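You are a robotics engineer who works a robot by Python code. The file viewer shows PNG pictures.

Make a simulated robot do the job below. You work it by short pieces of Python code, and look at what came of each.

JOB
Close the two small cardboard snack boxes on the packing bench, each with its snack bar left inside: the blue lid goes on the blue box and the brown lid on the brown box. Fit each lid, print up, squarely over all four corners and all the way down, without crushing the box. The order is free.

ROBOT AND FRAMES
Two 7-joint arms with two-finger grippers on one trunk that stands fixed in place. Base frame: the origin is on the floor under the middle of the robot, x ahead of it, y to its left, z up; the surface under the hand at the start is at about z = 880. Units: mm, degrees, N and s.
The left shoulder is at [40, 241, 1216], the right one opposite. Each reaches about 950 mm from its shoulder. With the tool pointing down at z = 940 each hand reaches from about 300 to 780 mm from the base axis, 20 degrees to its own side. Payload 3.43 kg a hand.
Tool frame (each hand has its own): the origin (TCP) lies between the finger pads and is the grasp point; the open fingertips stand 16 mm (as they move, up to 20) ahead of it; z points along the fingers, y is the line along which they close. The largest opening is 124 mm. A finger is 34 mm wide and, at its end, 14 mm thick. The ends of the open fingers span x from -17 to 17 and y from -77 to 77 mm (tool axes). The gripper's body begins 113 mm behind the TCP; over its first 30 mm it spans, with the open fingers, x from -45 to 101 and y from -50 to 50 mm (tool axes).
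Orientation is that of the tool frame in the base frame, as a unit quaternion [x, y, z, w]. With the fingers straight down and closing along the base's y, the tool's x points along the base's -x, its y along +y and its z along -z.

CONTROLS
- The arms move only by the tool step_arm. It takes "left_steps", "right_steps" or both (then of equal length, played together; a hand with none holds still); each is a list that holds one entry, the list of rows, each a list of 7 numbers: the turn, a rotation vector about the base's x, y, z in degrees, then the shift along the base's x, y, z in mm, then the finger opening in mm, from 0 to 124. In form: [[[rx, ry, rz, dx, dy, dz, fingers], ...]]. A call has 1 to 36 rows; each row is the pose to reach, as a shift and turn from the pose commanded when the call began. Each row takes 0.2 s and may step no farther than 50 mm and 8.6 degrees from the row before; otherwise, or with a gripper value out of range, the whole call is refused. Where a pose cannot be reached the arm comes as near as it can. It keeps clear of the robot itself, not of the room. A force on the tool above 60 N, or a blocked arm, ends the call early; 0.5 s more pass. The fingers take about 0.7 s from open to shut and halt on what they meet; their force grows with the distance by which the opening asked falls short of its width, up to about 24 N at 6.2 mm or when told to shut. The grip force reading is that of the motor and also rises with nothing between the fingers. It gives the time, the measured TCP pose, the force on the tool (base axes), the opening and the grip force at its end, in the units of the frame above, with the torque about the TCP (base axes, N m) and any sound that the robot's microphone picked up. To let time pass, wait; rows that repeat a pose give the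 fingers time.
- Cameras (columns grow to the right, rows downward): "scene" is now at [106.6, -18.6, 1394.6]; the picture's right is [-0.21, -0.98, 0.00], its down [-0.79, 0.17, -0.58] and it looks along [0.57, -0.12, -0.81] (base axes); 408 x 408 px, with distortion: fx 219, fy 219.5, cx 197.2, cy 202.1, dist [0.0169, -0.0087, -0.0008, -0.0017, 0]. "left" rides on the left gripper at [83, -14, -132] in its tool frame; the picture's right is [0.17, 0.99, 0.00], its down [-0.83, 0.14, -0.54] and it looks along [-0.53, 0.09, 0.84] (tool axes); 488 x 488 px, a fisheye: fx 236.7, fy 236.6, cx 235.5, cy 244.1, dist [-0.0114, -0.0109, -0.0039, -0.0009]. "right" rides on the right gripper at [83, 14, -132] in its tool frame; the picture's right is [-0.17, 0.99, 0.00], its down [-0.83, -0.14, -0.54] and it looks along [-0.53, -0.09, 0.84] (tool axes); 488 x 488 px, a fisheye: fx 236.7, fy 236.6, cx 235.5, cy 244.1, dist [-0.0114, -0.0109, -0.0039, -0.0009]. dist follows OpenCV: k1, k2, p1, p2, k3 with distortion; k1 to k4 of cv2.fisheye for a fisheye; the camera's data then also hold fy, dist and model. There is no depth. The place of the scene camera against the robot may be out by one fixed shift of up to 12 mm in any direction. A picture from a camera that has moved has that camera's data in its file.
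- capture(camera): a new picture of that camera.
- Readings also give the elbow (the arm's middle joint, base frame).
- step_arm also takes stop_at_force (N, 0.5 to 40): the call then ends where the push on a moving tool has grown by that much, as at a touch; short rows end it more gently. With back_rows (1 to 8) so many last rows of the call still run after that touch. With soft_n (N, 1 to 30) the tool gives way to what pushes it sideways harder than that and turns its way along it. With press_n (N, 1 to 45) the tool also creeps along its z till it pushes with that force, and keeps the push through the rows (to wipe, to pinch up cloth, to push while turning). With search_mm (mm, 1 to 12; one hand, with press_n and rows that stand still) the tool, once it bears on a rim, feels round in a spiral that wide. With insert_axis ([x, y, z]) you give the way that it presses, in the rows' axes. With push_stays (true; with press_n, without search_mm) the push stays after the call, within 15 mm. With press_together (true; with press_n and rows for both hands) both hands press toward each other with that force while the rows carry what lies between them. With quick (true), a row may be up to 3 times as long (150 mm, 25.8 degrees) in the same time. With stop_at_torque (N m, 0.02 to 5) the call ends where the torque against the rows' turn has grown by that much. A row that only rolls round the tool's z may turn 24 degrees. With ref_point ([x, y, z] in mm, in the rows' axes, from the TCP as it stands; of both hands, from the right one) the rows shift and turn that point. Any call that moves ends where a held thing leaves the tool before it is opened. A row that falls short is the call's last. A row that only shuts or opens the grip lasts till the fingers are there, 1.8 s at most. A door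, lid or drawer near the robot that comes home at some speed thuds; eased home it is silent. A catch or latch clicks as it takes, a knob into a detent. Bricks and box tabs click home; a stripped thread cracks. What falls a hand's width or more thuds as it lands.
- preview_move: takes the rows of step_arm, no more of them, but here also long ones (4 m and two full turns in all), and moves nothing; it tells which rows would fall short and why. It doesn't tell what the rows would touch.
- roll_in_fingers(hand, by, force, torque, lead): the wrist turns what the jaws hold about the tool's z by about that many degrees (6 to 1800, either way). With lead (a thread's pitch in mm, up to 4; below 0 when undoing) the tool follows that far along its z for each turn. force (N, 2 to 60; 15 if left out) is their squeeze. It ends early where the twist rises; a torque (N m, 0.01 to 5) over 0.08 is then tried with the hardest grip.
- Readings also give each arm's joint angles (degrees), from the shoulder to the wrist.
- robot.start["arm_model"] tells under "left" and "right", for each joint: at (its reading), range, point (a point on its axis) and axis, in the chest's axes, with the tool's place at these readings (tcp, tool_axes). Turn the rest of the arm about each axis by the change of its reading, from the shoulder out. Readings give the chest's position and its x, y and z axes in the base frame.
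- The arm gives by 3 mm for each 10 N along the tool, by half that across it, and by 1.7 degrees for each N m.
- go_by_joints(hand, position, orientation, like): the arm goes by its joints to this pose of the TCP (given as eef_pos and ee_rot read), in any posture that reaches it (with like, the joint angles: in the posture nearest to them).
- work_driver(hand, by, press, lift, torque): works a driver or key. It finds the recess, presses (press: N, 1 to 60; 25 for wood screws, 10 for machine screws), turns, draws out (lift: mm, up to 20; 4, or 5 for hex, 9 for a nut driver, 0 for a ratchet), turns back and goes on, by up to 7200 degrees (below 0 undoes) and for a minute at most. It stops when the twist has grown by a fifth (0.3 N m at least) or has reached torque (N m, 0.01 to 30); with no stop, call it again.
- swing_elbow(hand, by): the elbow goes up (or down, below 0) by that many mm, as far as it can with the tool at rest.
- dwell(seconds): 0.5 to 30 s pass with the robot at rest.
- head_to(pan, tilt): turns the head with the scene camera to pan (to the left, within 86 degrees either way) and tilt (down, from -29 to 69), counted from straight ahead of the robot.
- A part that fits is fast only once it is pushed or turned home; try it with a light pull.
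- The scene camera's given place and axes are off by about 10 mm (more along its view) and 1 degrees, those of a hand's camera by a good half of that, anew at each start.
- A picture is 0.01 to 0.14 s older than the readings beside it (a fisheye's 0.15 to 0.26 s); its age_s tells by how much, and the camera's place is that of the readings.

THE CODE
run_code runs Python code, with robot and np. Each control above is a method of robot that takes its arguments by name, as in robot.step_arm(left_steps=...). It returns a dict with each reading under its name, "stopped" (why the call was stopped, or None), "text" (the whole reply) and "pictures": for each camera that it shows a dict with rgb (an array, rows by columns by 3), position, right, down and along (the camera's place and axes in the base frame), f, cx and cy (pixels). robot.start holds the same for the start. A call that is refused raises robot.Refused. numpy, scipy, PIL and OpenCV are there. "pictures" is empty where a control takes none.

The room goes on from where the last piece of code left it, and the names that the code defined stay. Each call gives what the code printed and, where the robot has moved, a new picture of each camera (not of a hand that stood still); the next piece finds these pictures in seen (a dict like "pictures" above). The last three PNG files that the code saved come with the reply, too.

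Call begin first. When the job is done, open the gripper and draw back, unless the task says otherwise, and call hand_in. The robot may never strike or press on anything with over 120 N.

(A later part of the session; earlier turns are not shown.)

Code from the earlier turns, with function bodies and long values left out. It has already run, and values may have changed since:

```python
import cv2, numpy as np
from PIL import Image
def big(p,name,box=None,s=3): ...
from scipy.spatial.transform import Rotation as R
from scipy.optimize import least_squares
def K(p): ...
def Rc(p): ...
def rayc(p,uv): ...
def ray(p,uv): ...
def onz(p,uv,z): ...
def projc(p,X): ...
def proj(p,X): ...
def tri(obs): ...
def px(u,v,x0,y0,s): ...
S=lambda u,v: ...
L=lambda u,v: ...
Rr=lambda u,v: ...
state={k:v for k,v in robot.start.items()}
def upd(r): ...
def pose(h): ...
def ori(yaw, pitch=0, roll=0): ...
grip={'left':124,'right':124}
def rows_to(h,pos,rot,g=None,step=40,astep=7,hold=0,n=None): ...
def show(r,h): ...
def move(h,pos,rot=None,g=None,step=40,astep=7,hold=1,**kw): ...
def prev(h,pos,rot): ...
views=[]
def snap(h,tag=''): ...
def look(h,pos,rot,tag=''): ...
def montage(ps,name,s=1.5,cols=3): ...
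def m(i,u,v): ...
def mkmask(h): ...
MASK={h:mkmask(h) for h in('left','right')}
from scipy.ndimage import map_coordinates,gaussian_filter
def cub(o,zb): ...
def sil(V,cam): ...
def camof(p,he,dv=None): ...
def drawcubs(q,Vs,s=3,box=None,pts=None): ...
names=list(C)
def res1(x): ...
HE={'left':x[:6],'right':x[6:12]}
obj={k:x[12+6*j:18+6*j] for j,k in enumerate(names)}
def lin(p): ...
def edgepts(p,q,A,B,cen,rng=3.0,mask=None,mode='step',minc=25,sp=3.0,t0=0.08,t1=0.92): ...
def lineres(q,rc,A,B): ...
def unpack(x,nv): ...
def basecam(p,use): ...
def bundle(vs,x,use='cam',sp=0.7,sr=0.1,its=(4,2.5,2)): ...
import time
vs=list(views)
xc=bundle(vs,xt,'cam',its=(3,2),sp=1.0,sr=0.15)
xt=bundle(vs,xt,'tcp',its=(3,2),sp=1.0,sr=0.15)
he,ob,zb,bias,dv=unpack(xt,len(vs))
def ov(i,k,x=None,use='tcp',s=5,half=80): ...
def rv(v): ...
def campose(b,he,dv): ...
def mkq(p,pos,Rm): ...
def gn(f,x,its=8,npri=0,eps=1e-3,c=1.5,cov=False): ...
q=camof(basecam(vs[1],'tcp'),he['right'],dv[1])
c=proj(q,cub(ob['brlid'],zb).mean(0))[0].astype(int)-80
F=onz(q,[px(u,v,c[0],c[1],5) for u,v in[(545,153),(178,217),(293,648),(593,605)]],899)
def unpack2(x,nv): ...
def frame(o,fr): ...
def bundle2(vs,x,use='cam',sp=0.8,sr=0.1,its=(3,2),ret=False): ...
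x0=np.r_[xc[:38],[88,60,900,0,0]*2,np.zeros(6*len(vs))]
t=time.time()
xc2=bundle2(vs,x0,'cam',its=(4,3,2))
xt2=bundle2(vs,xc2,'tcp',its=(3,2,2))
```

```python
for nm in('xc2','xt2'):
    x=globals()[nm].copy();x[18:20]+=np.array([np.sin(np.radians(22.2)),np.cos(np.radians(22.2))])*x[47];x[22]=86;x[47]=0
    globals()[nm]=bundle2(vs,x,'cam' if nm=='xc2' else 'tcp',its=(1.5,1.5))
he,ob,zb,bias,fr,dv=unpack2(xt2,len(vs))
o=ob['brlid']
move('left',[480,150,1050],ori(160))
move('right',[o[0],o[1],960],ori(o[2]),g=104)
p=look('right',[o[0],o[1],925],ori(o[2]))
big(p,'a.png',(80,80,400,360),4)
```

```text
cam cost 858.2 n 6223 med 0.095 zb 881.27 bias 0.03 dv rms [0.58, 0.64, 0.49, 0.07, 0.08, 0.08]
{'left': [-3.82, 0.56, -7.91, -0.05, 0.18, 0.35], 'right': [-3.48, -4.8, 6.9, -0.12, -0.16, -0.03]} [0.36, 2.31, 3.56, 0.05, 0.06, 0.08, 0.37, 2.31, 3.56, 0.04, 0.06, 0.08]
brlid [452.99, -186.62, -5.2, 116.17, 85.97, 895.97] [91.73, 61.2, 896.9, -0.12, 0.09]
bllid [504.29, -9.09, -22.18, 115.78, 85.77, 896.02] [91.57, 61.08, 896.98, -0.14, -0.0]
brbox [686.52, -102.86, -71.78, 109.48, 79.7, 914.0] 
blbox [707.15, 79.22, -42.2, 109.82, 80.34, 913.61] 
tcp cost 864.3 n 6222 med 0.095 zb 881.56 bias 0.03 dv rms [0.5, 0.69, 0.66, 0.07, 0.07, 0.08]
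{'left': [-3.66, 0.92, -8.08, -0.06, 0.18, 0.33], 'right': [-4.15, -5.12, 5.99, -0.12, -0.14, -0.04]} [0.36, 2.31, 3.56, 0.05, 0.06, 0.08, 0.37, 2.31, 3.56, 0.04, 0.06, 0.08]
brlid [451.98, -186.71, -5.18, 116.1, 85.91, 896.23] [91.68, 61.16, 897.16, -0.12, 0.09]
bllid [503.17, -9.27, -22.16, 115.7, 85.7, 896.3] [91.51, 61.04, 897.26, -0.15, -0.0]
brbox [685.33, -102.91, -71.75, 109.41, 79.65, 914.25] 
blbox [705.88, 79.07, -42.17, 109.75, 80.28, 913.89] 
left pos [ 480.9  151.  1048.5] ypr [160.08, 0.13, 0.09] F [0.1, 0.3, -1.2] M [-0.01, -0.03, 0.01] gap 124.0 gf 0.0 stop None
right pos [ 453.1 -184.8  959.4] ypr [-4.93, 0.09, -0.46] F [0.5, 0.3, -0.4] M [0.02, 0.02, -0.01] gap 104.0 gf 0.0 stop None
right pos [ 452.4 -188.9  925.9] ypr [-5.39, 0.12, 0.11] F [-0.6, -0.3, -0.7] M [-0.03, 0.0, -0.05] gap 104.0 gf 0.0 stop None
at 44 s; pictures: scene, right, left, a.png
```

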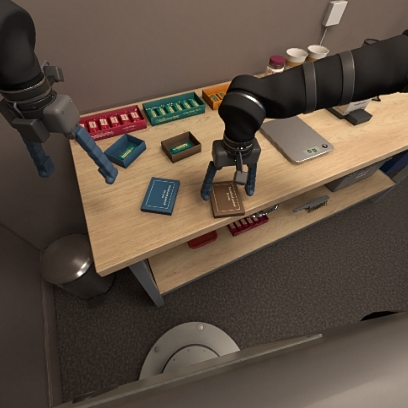

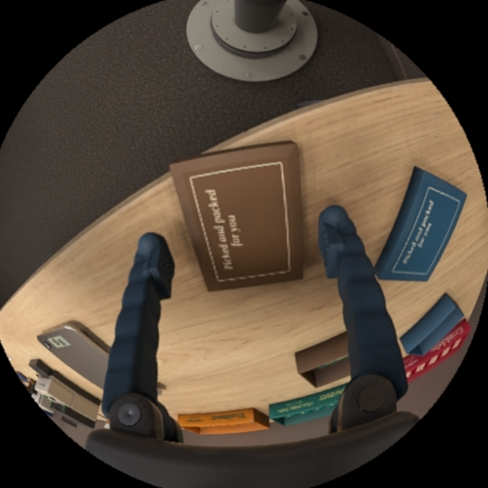

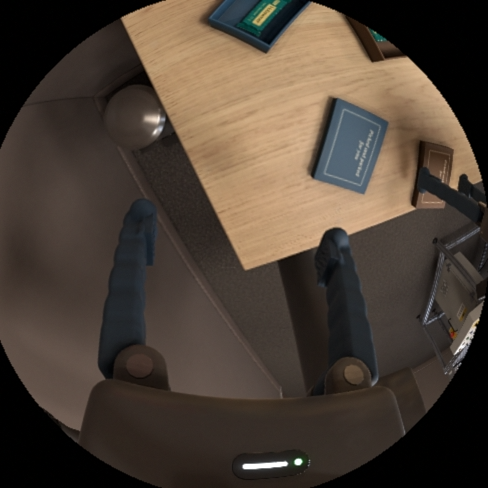

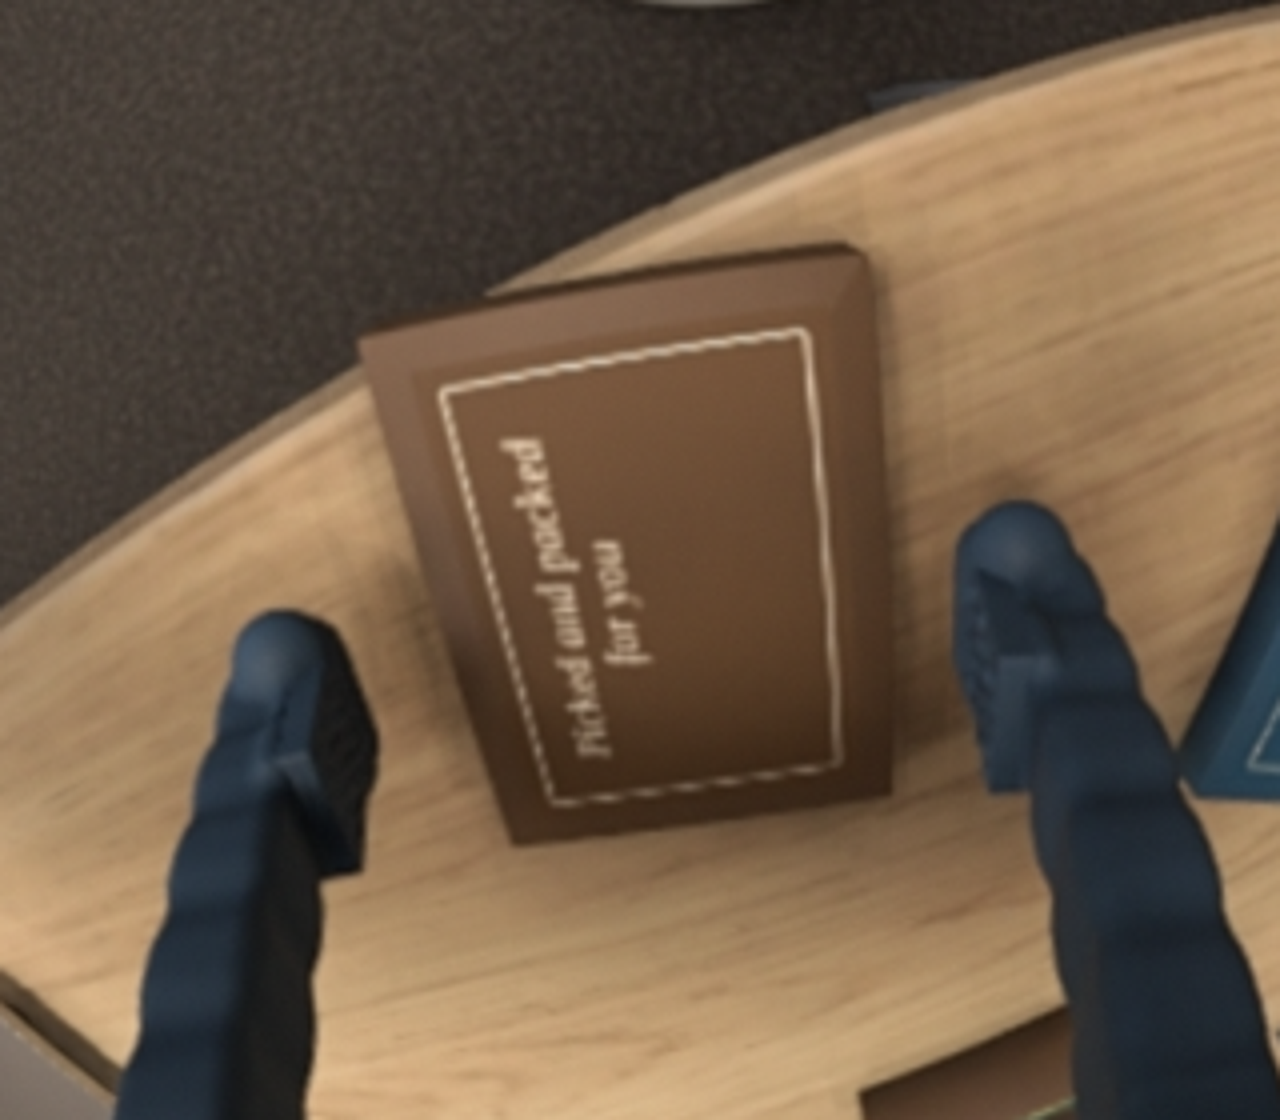

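```python
def rel(h,d=(0,0,0),r=(0,0,0),g=None,n=1,hold=1,**kw):
    if g is not None: grip[h]=g
    rows=[[*[float(a)*(i+1)/n for a in r],*[float(a)*(i+1)/n for a in d],float(grip[h])] for i in range(n)]
    rr=upd(robot.step_arm(**{h+'_steps':[rows+[rows[-1]]*hold]},**kw));show(rr,h);return rr
rel('right',(0,1.5,-18),n=3,hold=2)
r=rel('right',(0,0,-14),n=14,hold=0,stop_at_force=2.5)
print(r['text'])
r=upd(robot.dwell(seconds=1));show(r,'right')
p=snap('right','touch');big(p,'a.png',(80,80,400,360),4)
```

```text
right pos [ 452.  -185.7  907.8] ypr [-5.39, 0.12, 0.11] F [0.0, -0.1, -0.2] M [0.02, 0.02, 0.01] gap 104.0 gf 0.0 stop None
right pos [ 451.9 -185.1  899.3] ypr [-5.39, 0.12, 0.11] F [0.0, -1.1, 0.9] M [-0.05, 0.01, -0.02] gap 104.0 gf 0.1 stop stopped in row 11 (right hand): the force on the tool changed by as much as was asked; the commanded pose now lies on the row's line, as far along as the tool got
clock: 47.7
left_eef_pos: [481.0, 150.6, 1048.4]
left_ee_rot: [0.985, -0.173, 0.001, 0.001]
left_ft_force: [0.5, -0.8, 0.4]
left_moment: [0.03, -0.01, 0.0]
left_finger_gap: 124.0
left_gripper_force: 0.1
left_joint angles: [87.9, 38.5, -74.8, 109.2, -134.1, 130.2, 3.8]
left_elbow: [345.4, 446.2, 1212.4]
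right_eef_pos: [451.9, -185.1, 899.3]
right_ee_rot: [0.047, 0.999, 0.001, -0.001]
right_ft_force: [0.0, -1.1, 0.9]
right_moment: [-0.05, 0.01, -0.02]
right_finger_gap: 104.0
right_gripper_force: 0.1
right_joint angles: [104.8, 42.0, -120.7, 116.5, -111.2, 78.7, -125.5]
right_elbow: [323.7, -463.2, 1275.0]
right joints allow a turn about the tool's z of: [330.0, -50.0]
chest position: [-0.0, -0.4, 1215.4]
chest axes: [[1.0, 0.0, 0.0], [0.0, 1.0, 0.0], [0.0, 0.0, 1.0]]
head pan, tilt: [-12.1, 54.3]
stopped in row 11 (right hand): the force on the tool changed by as much as was asked; the commanded pose now lies on the row's line, as far along as the tool got
right pos [ 451.9 -185.1  899.3] ypr [-5.39, 0.12, 0.11] F [0.1, 0.5, 0.7] M [-0.02, 0.01, 0.02] gap 104.0 gf 0.4 stop None
at 49 s; pictures: scene, right, a.png
```

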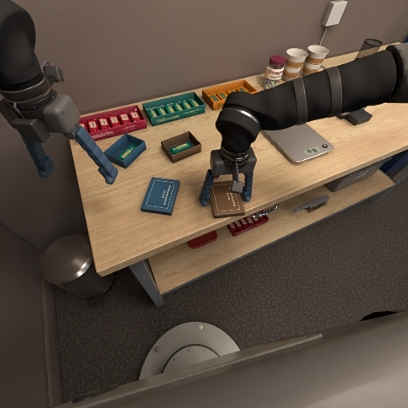

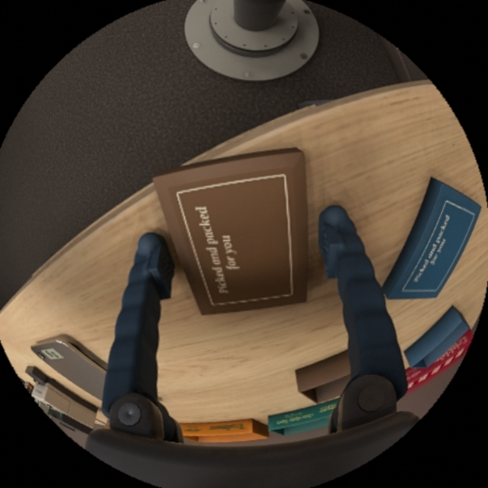

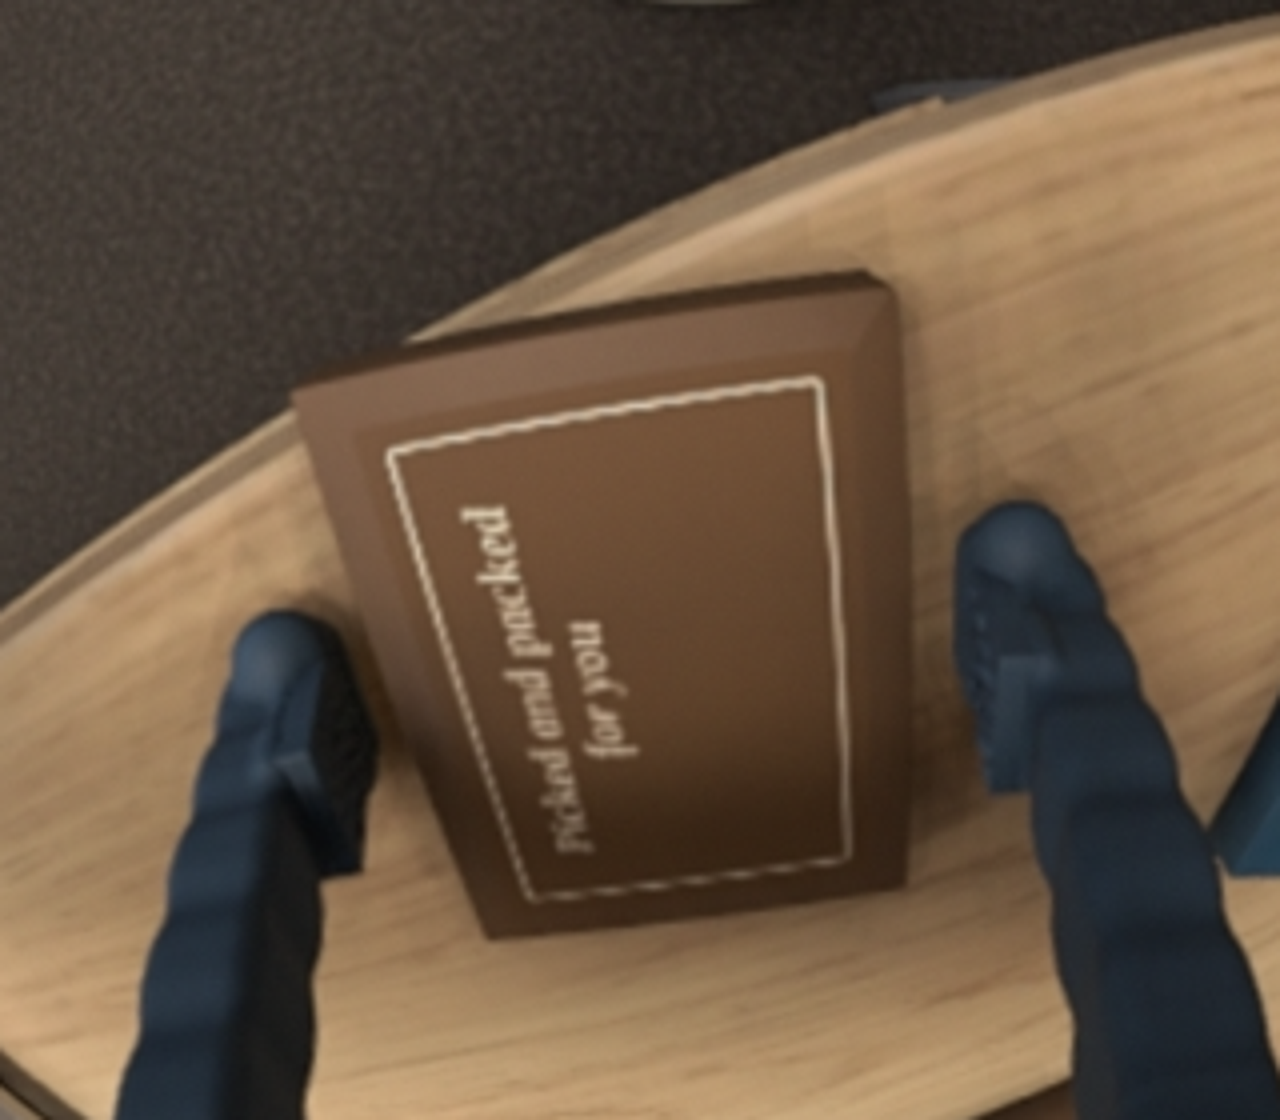

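```python
rel('right',(0,-1.0,2.3),hold=2)
rel('right',g=92,hold=2)
rel('right',g=88,hold=2)
rel('right',g=83,hold=3)
r=upd(robot.dwell(seconds=0.6));show(r,'right')
p=snap('right','grip');big(p,'a.png',(80,80,400,360),4)
```

```text
right pos [ 452.1 -186.6  900.7] ypr [-5.39, 0.12, 0.11] F [-1.0, 0.1, -0.4] M [0.02, -0.03, 0.01] gap 104.0 gf 0.0 stop None
right pos [ 452.1 -186.6  900.8] ypr [-5.39, 0.12, 0.11] F [-0.2, -0.1, 0.0] M [0.04, 0.0, -0.02] gap 92.0 gf 0.0 stop None
right pos [ 452.1 -186.6  900.8] ypr [-5.39, 0.12, 0.11] F [0.2, 0.1, 0.8] M [0.02, 0.01, -0.02] gap 87.9 gf 0.0 stop None
right pos [ 452.1 -186.6  900.7] ypr [-5.39, 0.12, 0.11] F [0.3, -0.2, 0.4] M [0.01, -0.01, 0.01] gap 85.8 gf 6.6 stop None
right pos [ 452.1 -186.6  900.7] ypr [-5.39, 0.12, 0.11] F [0.2, 0.6, 0.3] M [-0.02, -0.02, 0.01] gap 85.8 gf 6.8 stop None
at 53 s; pictures: scene, right, a.png
```

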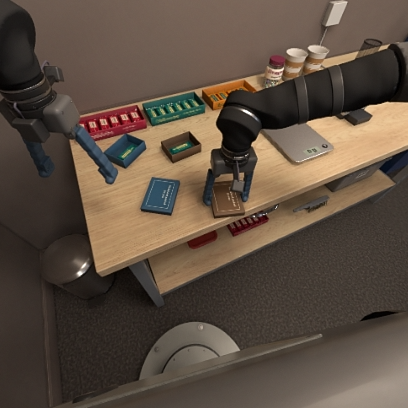

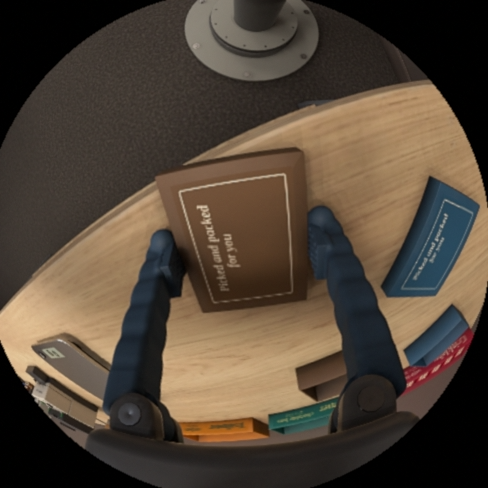

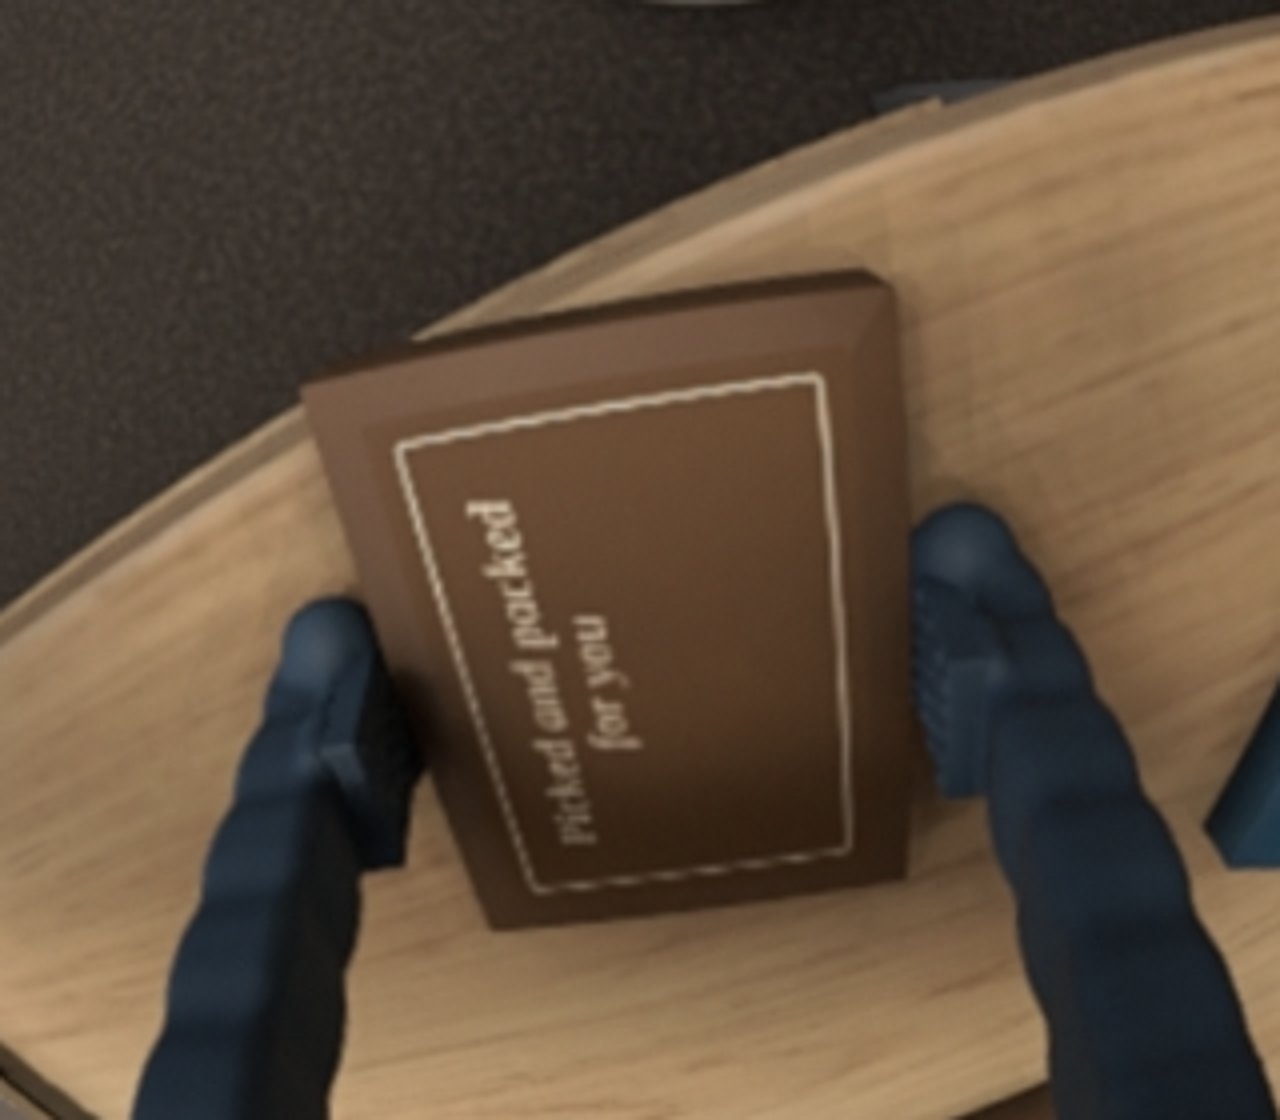

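```python
rel('right',(0,0,15),n=3,hold=1)
rel('right',(0,0,55),n=3,hold=1)
b=ob['brbox']
move('right',[b[0],b[1],975],ori(b[2]),step=25,astep=6,hold=2)
upd(robot.dwell(seconds=0.6))
p=snap('right','carry');big(p,'a.png',(80,80,400,360),4)
```

```text
right pos [ 450.5 -187.3  915.5] ypr [-5.39, 0.01, 0.11] F [0.7, 0.2, -0.7] M [0.03, -0.01, 0.01] gap 85.8 gf 6.3 stop None
right pos [ 449.2 -185.4  971.8] ypr [-5.39, 0.01, 0.23] F [0.0, 0.4, 0.5] M [0.02, -0.02, 0.02] gap 85.8 gf 6.9 stop None
right pos [ 688.5 -106.   973. ] ypr [-72.02, 0.0, 0.0] F [1.1, -0.7, -0.2] M [0.0, 0.0, 0.01] gap 85.8 gf 7.0 stop None
at 59 s; pictures: scene, right, a.png
```

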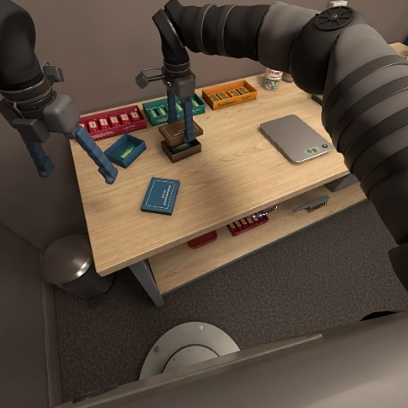

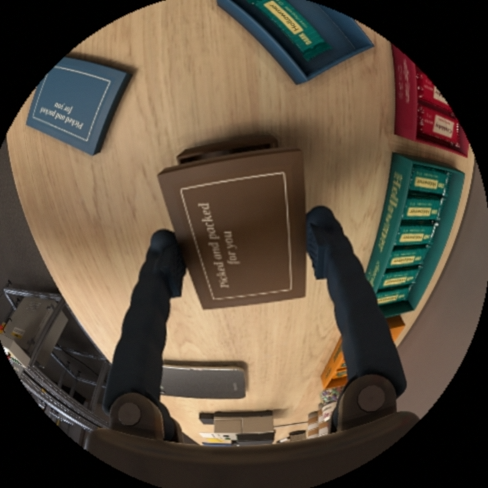

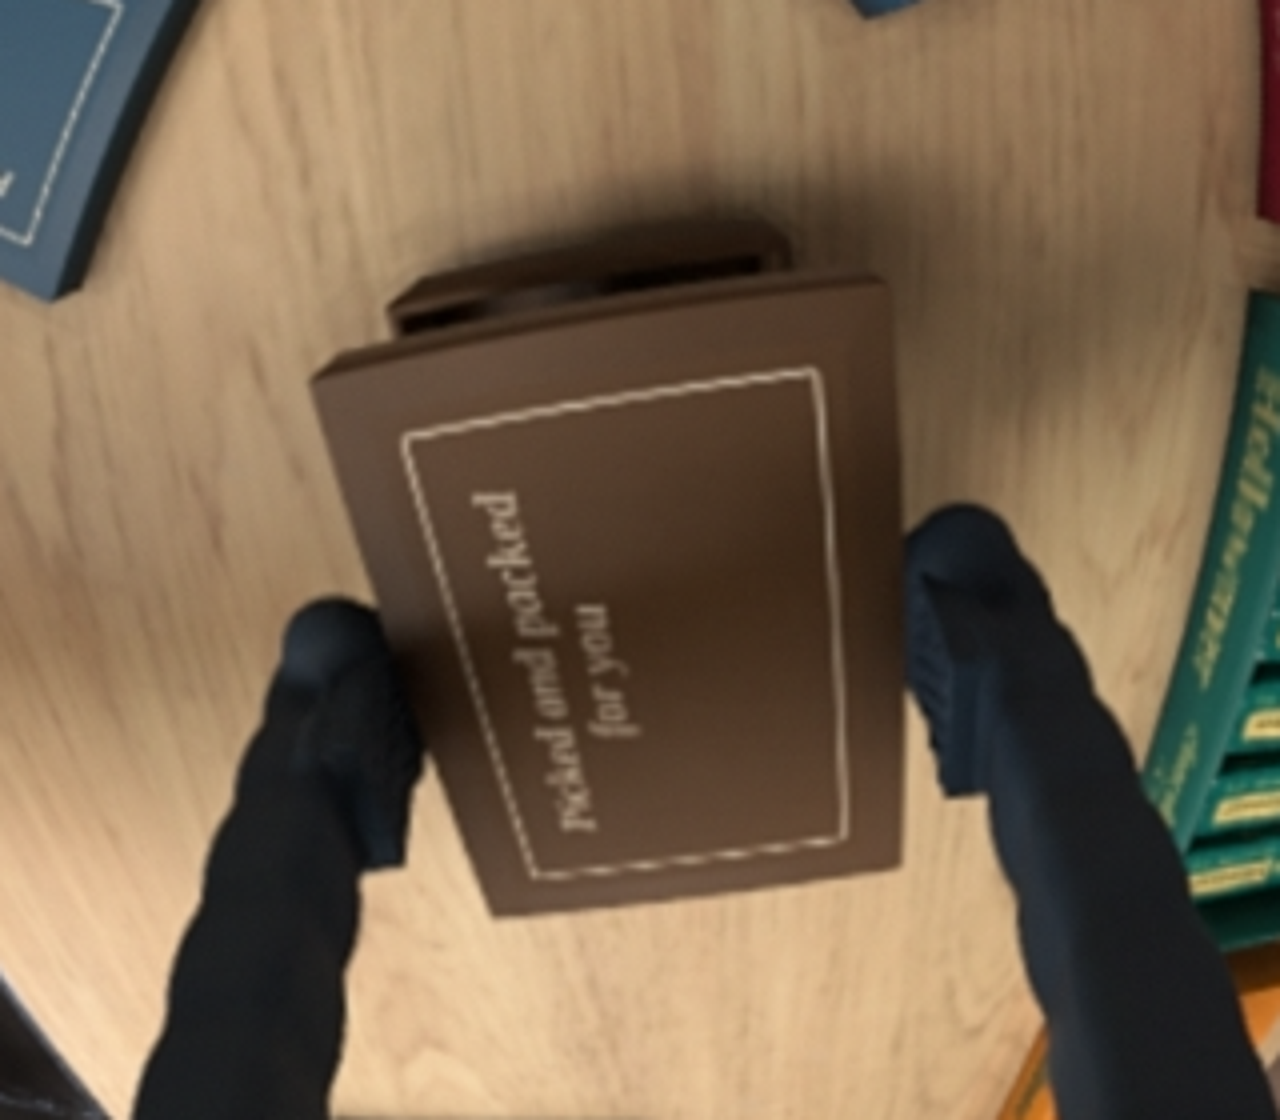

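```python
HE=he
NOM={h:(np.array([83,14 if h=='right' else -14,-132.]),R.from_euler('xyz',[-32.66,0,99.5 if h=='right' else 80.5],degrees=True).as_matrix()) for h in('left','right')}
DM=np.diag([-1.,1,-1])
def cam_in_hand(h):  # hand frame H = tool frame with z up (x forward at yaw 0)
    t,Rm=NOM[h];return DM@(t+Rm@HE[h][:3]),DM@Rm@rv(HE[h][3:])
LD={'brlid':(116.1,85.9,91.68,61.16),'bllid':(115.7,85.7,91.51,61.04)}
def lidpts(k,y):  # y: pose of lid top centre (xyz, rotvec)
    Ln,W,fl,fw=LD[k];V=cub([0,0,0,Ln,W,-0.9],-15.6);F=cub([0,0,0,fl,fw,0],0)[:4]
    return np.r_[V,F]@rv(y[3:]).T+y[:3]
def inhand(p,k,y0,its=(6,4,2,1.5),draw=None):
    q=mkq(p,*cam_in_hand(p['h']));y=np.array(y0,float)
    for rng in its:
        V=lidpts(k,y);obs=[]
        for a in range(4):
            b=(a+1)%4;uv=edgepts(p,q,V[8+a],V[8+b],V[8:].mean(0),rng,None,'ridge',sp=2)
            if len(uv)>2: obs.append((8+a,8+b,rayc(p,uv)))
        def f(y):
            V=lidpts(k,y);return np.concatenate([lineres(q,rc,V[a],V[b])/0.3 for a,b,rc in obs])
        y,cost,sd=gn(f,y,5)
    print('in hand',y.round(2).tolist(),'rms',(f(y).std()*0.3).round(2),'n',len(f(y)),'sd',sd.round(2).tolist())
    if draw: Image.fromarray(drawcubs(q,[lidpts(k,y)[:8]],4,(80,80,400,360))).save(draw)
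    return y
for p in views[-3:]:
    print(p['tag']);y=inhand(p,'brlid',[0,0,-4,0,0,0],draw='a.png')
upd(robot.dwell(seconds=1.0));p=snap('right','carry2');y=inhand(p,'brlid',y)
```

```text
touch
in hand [0.09, -0.08, -0.58, -0.29, 0.02, 0.2] rms 0.12 n 210 sd [0.04, 0.03, 0.08, 0.18, 0.07, 0.05]
grip
in hand [0.34, 0.5, -3.08, -0.17, 0.0, 0.21] rms 0.12 n 209 sd [0.04, 0.03, 0.08, 0.19, 0.07, 0.05]
carry
in hand [0.39, 0.49, -6.58, -0.15, 0.06, 0.05] rms 0.13 n 205 sd [0.05, 0.03, 0.08, 0.2, 0.08, 0.05]
in hand [0.39, 0.49, -6.58, -0.14, 0.06, 0.05] rms 0.13 n 205 sd [0.05, 0.03, 0.08, 0.2, 0.08, 0.05]
at 60 s; pictures: scene, a.png
```

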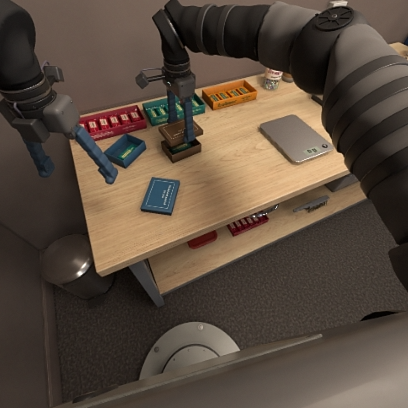

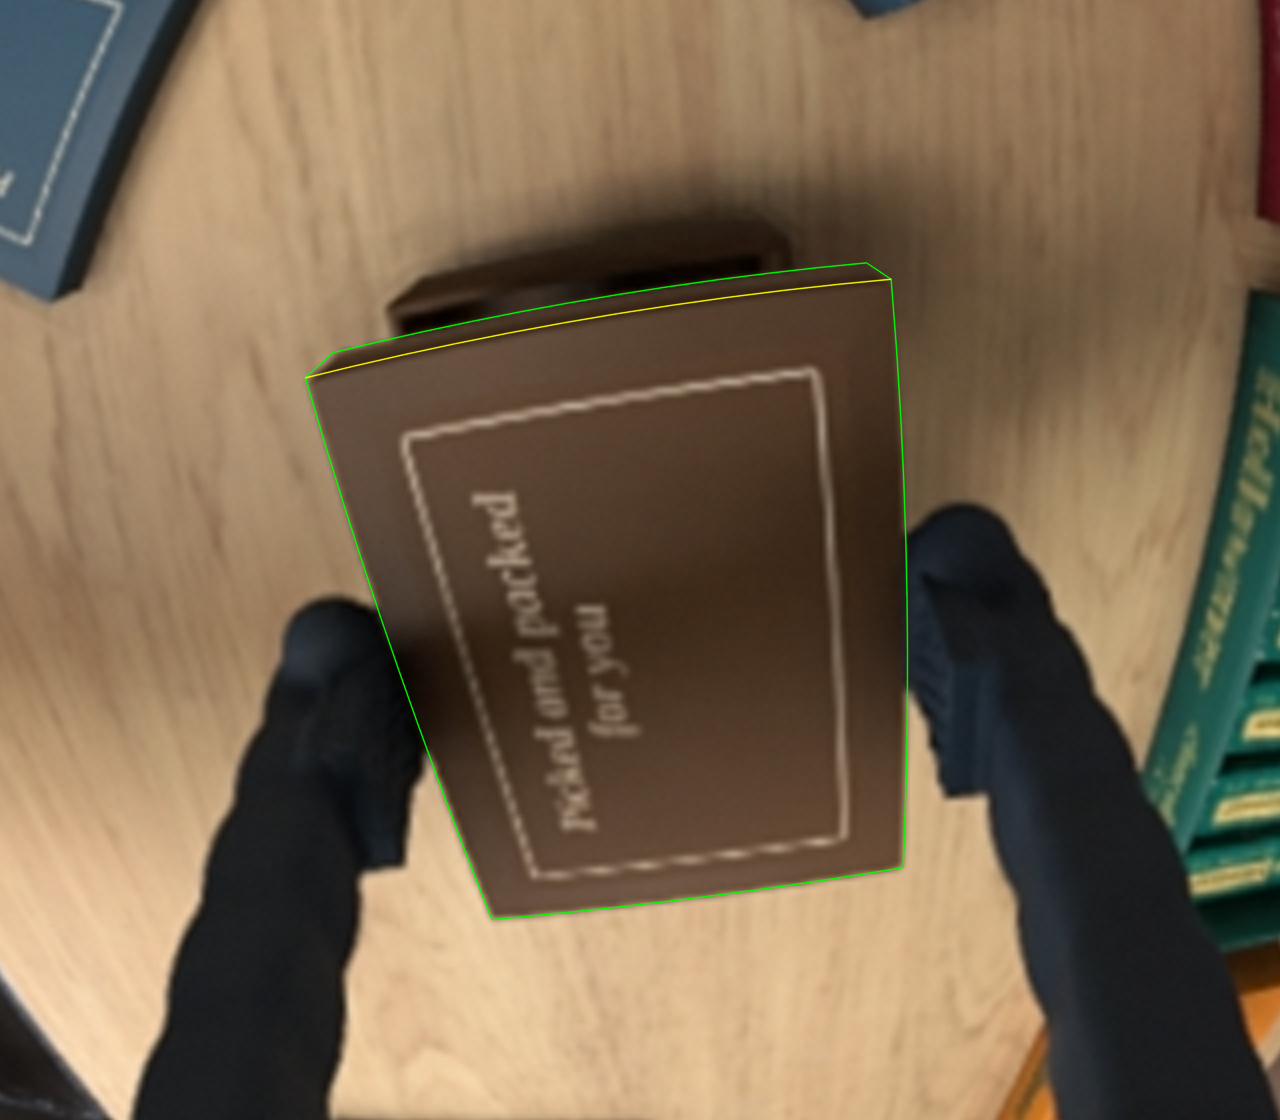

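```python
he,ob,zb,bias,fr,dv=unpack2(xt2,len(vs))
for i,p in enumerate(vs):
    b_=basecam(p,'tcp');b_['Rm']=Rc(b_);p['fit']=campose(b_,he[p['h']],dv[i])
def prior(p):
    b_=basecam(p,'tcp');b_['Rm']=Rc(b_);b_['position']=(b_['position']+p['position'])/2
    return campose(b_,HE[p['h']],np.zeros(6))
def woodmask(p):
    im=gaussian_filter(p['rgb'].astype(float),(1,1,0))
    w=(im[...,0]-im[...,2]>35)&(im[...,0]>125)&(im[...,1]>95)&(im[...,2]>0.45*im[...,0])
    return cv2.erode(w.astype(np.uint8),np.ones((9,9),np.uint8))>0
def hp(p,s):
    key='hp%g'%s
    if key not in p:
        g=np.log(p['rgb'].astype(float).mean(2)+5);p[key]=gaussian_filter(g,s)-gaussian_filter(g,s*2+1.5)
    return p[key]
def P2(p,cam,X): return projc(p,(X-cam[0])@cam[1])
def samp(im,uv,o=1): return map_coordinates(im,[uv[:,1],uv[:,0]],order=o,mode='constant')
def loc(p,refs,cen,rad=190,quiet=False,excl=()):
    gx,gy=np.meshgrid(np.arange(-rad,rad,1.3),np.arange(-rad,rad,1.3));X0=np.c_[gx.ravel()+cen[0],gy.ravel()+cen[1],np.full(gx.size,zb)]
    X0=X0[np.hypot(gx,gy).ravel()<rad]
    c0=prior(p);d=np.zeros(6);wm=woodmask(p).astype(float)
    cam=lambda d:(c0[0]+d[:3],rv(d[3:])@c0[1])
    Xs=[]
    for r in refs:
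        ur=P2(r,r['fit'],X0);uc=P2(p,c0,X0)
        ok=(samp(woodmask(r).astype(float),ur)>.99)&(samp(wm,uc)>.99)&(np.hypot(*(ur-240).T)<230)&(np.hypot(*(uc-240).T)<230)
        Xs.append((X0[ok],ur[ok]))
    X=np.vstack([a for a,_ in Xs])
    for s in(2.0,1.2,0.7):
        T=np.concatenate([samp(hp(r,s),u) for r,(_,u) in zip(refs,Xs)]);I=hp(p,s);sc=T.std()
        gy_,gx_=np.gradient(I)
        for it in range(12):
            uv=P2(p,cam(d),X);v=samp(I,uv);g=np.c_[samp(gx_,uv),samp(gy_,uv)]
            J=np.stack([((P2(p,cam(d+0.01*np.eye(6)[j]),X)-uv)/0.01*g).sum(1) for j in range(6)],1)
            r_=v-T;sg=1.48*np.median(np.abs(r_));w=1/(1+(r_/(2*sg))**2)/sg**2/15
            Pn=np.diag(1/np.array([1.5,1.5,1.5,.15,.15,.15])**2)
            H=J.T@(J*w[:,None])+Pn;dd=-np.linalg.solve(H,J.T@(w*r_)+Pn@d);d+=dd*1.3
            if np.abs(dd).max()<0.003: break
    if not quiet: print('loc d',d.round(2).tolist(),'ncc',np.corrcoef(v,T)[0,1].round(2),'n',len(X))
    return cam(d)
def relbox(p,cam,y,kb,quiet=False):
    t,Rm=cam_in_hand(p['h']);Rh=cam[1]@Rm.T;ph=cam[0]-Rh@t
    Rl=Rh@rv(y[3:]);top=ph+Rh@y[:3];bot=top+Rl@[0,0,-15.6]
    b=ob[kb];yawb=b[2]+(180 if p['h']=='left' else 0);Rb=rv([0,0,yawb])
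    e=Rb.T@(bot-[b[0],b[1],b[5]]);a=R.from_matrix(Rb.T@Rl).as_rotvec(degrees=True)
    if not quiet: print('  lid bottom in box frame',e.round(2).tolist(),'rot',a.round(2).tolist(),'tcp',ph.round(1))
    return e,a,Rb,np.r_[top,R.from_matrix(Rl).as_rotvec(degrees=True)]
p=views[-1]
relbox(p,prior(p),y,'brbox')
for refs in([4],[5],[6],[3],[4,5,6]):
    cam=loc(p,[vs[i] for i in refs],ob['brbox']);e,a,Rb,yw=relbox(p,cam,y,'brbox')
q=mkq(p,*cam)
Image.fromarray(drawcubs(q,[cub(ob[k],zb) for k in names[1:]],4,(20,10,400,260))).save('a.png')
```

```text
lid bottom in box frame [3.73, 2.94, 37.37] rot [-0.02, 0.12, -0.01] tcp [ 688.7 -105.4  973.8]
loc d [0.11, -0.66, -0.91, 0.16, 0.11, 0.0] ncc 0.92 n 17139
  lid bottom in box frame [3.92, 2.72, 36.19] rot [-0.07, 0.31, -0.0] tcp [ 688.6 -105.7  972.6]
loc d [0.2, -0.46, -1.07, 0.16, 0.11, 0.01] ncc 0.9 n 15673
  lid bottom in box frame [3.77, 2.85, 36.03] rot [-0.08, 0.3, -0.0] tcp [ 688.7 -105.5  972.5]
loc d [-0.51, -0.68, -0.56, 0.15, -0.06, 0.06] ncc 0.9 n 18020
  lid bottom in box frame [3.92, 2.6, 36.61] rot [0.08, 0.24, 0.05] tcp [ 688.4 -105.7  973. ]
loc d [0.02, -0.68, -0.46, 0.21, 0.08, 0.0] ncc 0.86 n 16900
  lid bottom in box frame [3.82, 2.71, 36.59] rot [-0.04, 0.34, -0.01] tcp [ 688.6 -105.6  973. ]
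loc d [-0.01, -0.69, -0.83, 0.18, 0.07, 0.02] ncc 0.91 n 50832
  lid bottom in box frame [3.91, 2.73, 36.27] rot [-0.03, 0.3, 0.01] tcp [ 688.6 -105.7  972.7]
at 60 s; pictures: a.png
```

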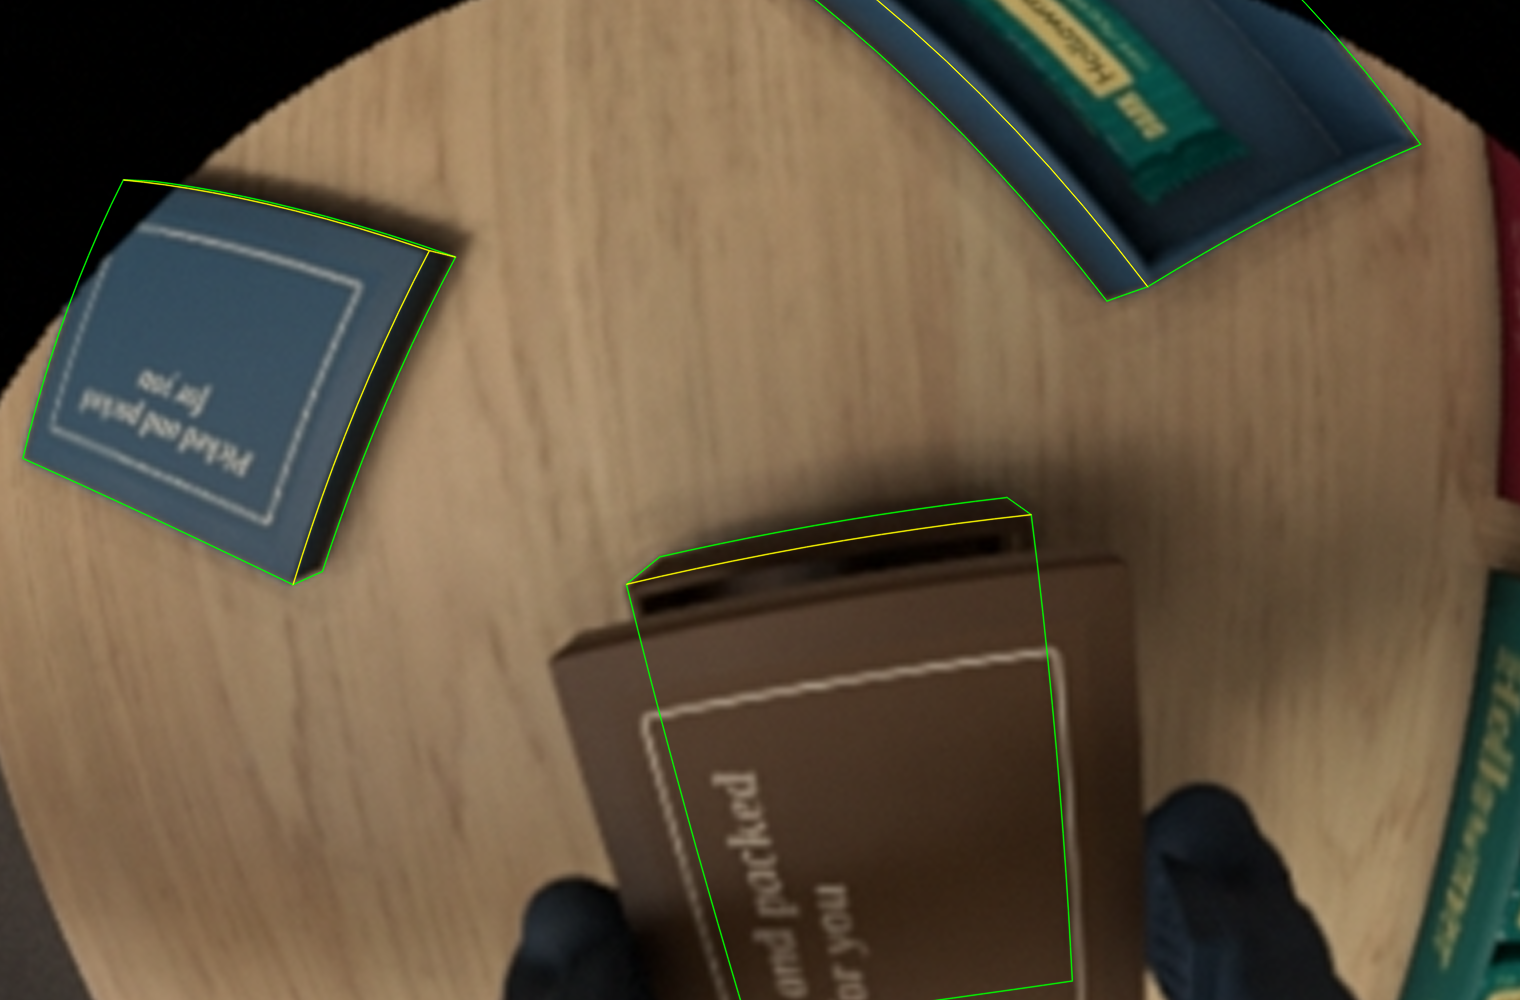

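```python
CFG={'right':('brlid','brbox',[4,5,6]),'left':('bllid','blbox',[14,15,16])}
Y={'right':y}
def measure(h,draw='a.png',dw=0.5):
    kl,kb,refs=CFG[h]
    if dw: r=upd(robot.dwell(seconds=dw))
    p=snap(h,'m');Y[h]=inhand(p,kl,Y[h]);cam=loc(p,[vs[i] for i in refs],ob[kb]);p['fit2']=cam
    e,a,Rb,yw=relbox(p,cam,Y[h],kb);print('  F',state[h+'_ft_force'],'M',state[h+'_moment'])
    if draw:
        q=mkq(p,*cam);im=drawcubs(q,[cub(ob[kb],zb)],3,(100,90,380,350));im0=drawcubs(q,[],3,(100,90,380,350))
        Image.fromarray(np.hstack([im0,im])).save(draw)
    return e,a,Rb
def servo(h,e,a,Rb,zt,rot=True,n=4):
    d=Rb@(np.array([0,0,zt])-e);r=-Rb@a if rot else np.zeros(3)
    rel(h,d,r,n=n,hold=2,ref_point=[0,0,-22])
servo('right',e,a,Rb,15)
e,a,Rb=measure('right')
servo('right',e,a,Rb,4)
e,a,Rb=measure('right')
```

```text
right pos [ 682.6 -101.1  952.1] ypr [-71.77, -0.03, 0.16] F [0.0, -0.3, -0.5] M [-0.03, 0.0, 0.01] gap 85.8 gf 7.3 stop None
in hand [0.4, 0.49, -6.59, -0.14, 0.05, 0.05] rms 0.13 n 205 sd [0.05, 0.03, 0.08, 0.2, 0.08, 0.05]
loc d [0.62, 0.05, 0.65, 0.14, -0.01, -0.02] ncc 0.85 n 62290
  lid bottom in box frame [-2.21, -0.24, 16.51] rot [0.02, 0.25, -0.0] tcp [ 683.8 -100.8  952.9]
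  F [-0.2, 0.1, -0.7] M [-0.01, 0.0, -0.02]
right pos [ 683.7 -103.5  939.6] ypr [-71.86, -0.62, 0.31] F [-0.2, 0.3, -0.4] M [0.0, -0.03, -0.03] gap 85.8 gf 6.9 stop None
in hand [0.4, 0.49, -6.59, -0.16, 0.05, 0.05] rms 0.13 n 205 sd [0.05, 0.03, 0.08, 0.2, 0.08, 0.05]
loc d [0.21, 0.4, -0.49, 0.05, -0.03, -0.0] ncc 0.87 n 63287
  lid bottom in box frame [-0.08, -0.33, 3.3] rot [0.16, -0.53, 0.02] tcp [ 684.3 -102.5  939.7]
  F [-0.6, 0.3, 0.0] M [0.01, 0.01, -0.01]
at 63 s; pictures: scene, right, a.png
```

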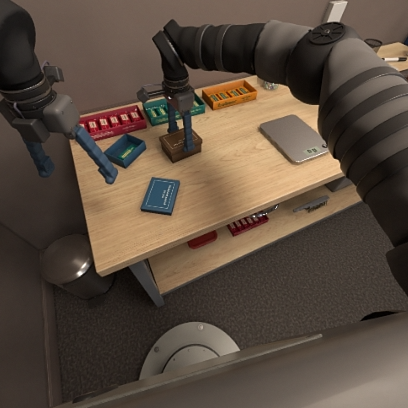

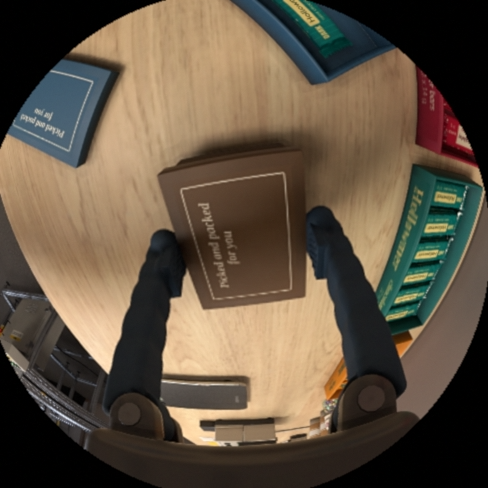

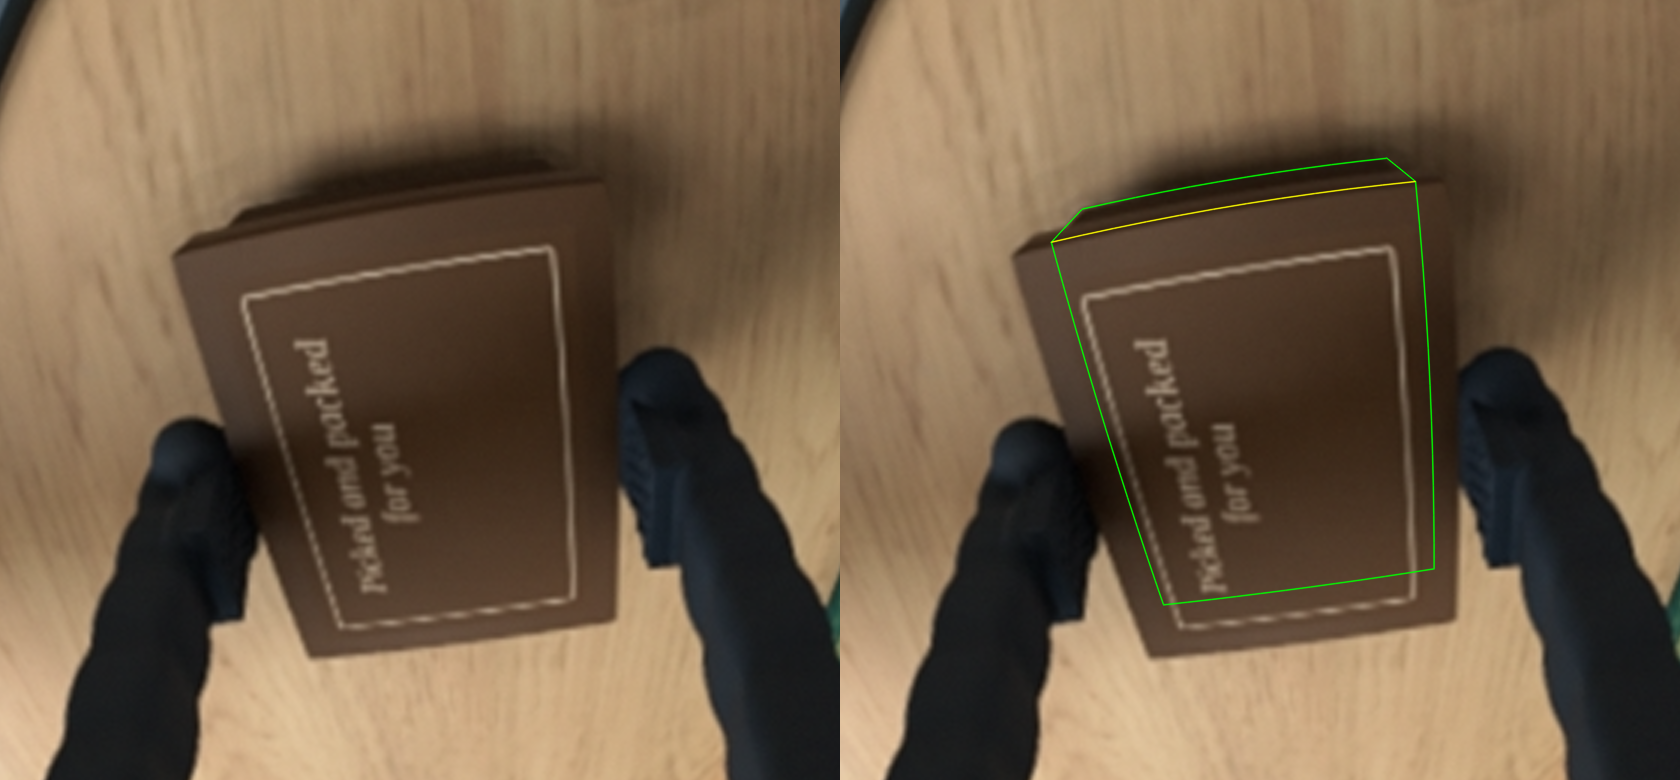

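```python
rel('right',Rb@[0,0.2,-2.3],n=3,hold=1,stop_at_force=2.5)
e,a,Rb=measure('right')
if np.abs(e[:2]).max()<0.7:
    rel('right',Rb@[-e[0]*.5,-e[1]*.5,-3.5],n=5,hold=1,stop_at_force=2.5)
    e,a,Rb=measure('right')
```

```text
right pos [ 684.  -103.9  937.7] ypr [-71.86, -0.62, 0.31] F [-0.3, 0.5, -0.9] M [-0.01, 0.0, 0.03] gap 85.8 gf 6.9 stop None
in hand [0.39, 0.49, -6.58, -0.16, 0.06, 0.05] rms 0.13 n 205 sd [0.05, 0.03, 0.08, 0.2, 0.08, 0.05]
loc d [-1.12, 0.4, 0.16, 0.13, -0.01, 0.04] ncc 0.88 n 61457
  lid bottom in box frame [0.02, -0.28, 1.46] rot [0.14, -0.54, 0.03] tcp [ 684.3 -102.6  937.9]
  F [0.1, -0.2, -0.1] M [-0.03, 0.03, 0.02]
right pos [ 684.9 -103.3  934.8] ypr [-71.86, -0.62, 0.31] F [0.3, 0.3, 0.2] M [0.04, -0.06, -0.04] gap 85.8 gf 7.1 stop None
in hand [0.4, 0.49, -6.59, -0.15, 0.05, 0.05] rms 0.13 n 205 sd [0.05, 0.03, 0.08, 0.2, 0.08, 0.05]
loc d [0.34, 0.45, 0.12, 0.11, 0.01, -0.02] ncc 0.86 n 66330
  lid bottom in box frame [0.49, 0.45, -1.78] rot [0.17, -0.51, 0.0] tcp [ 685.2 -102.8  934.7]
  F [0.2, 0.0, 0.8] M [0.03, 0.02, 0.02]
at 67 s; pictures: scene, right, a.png
```

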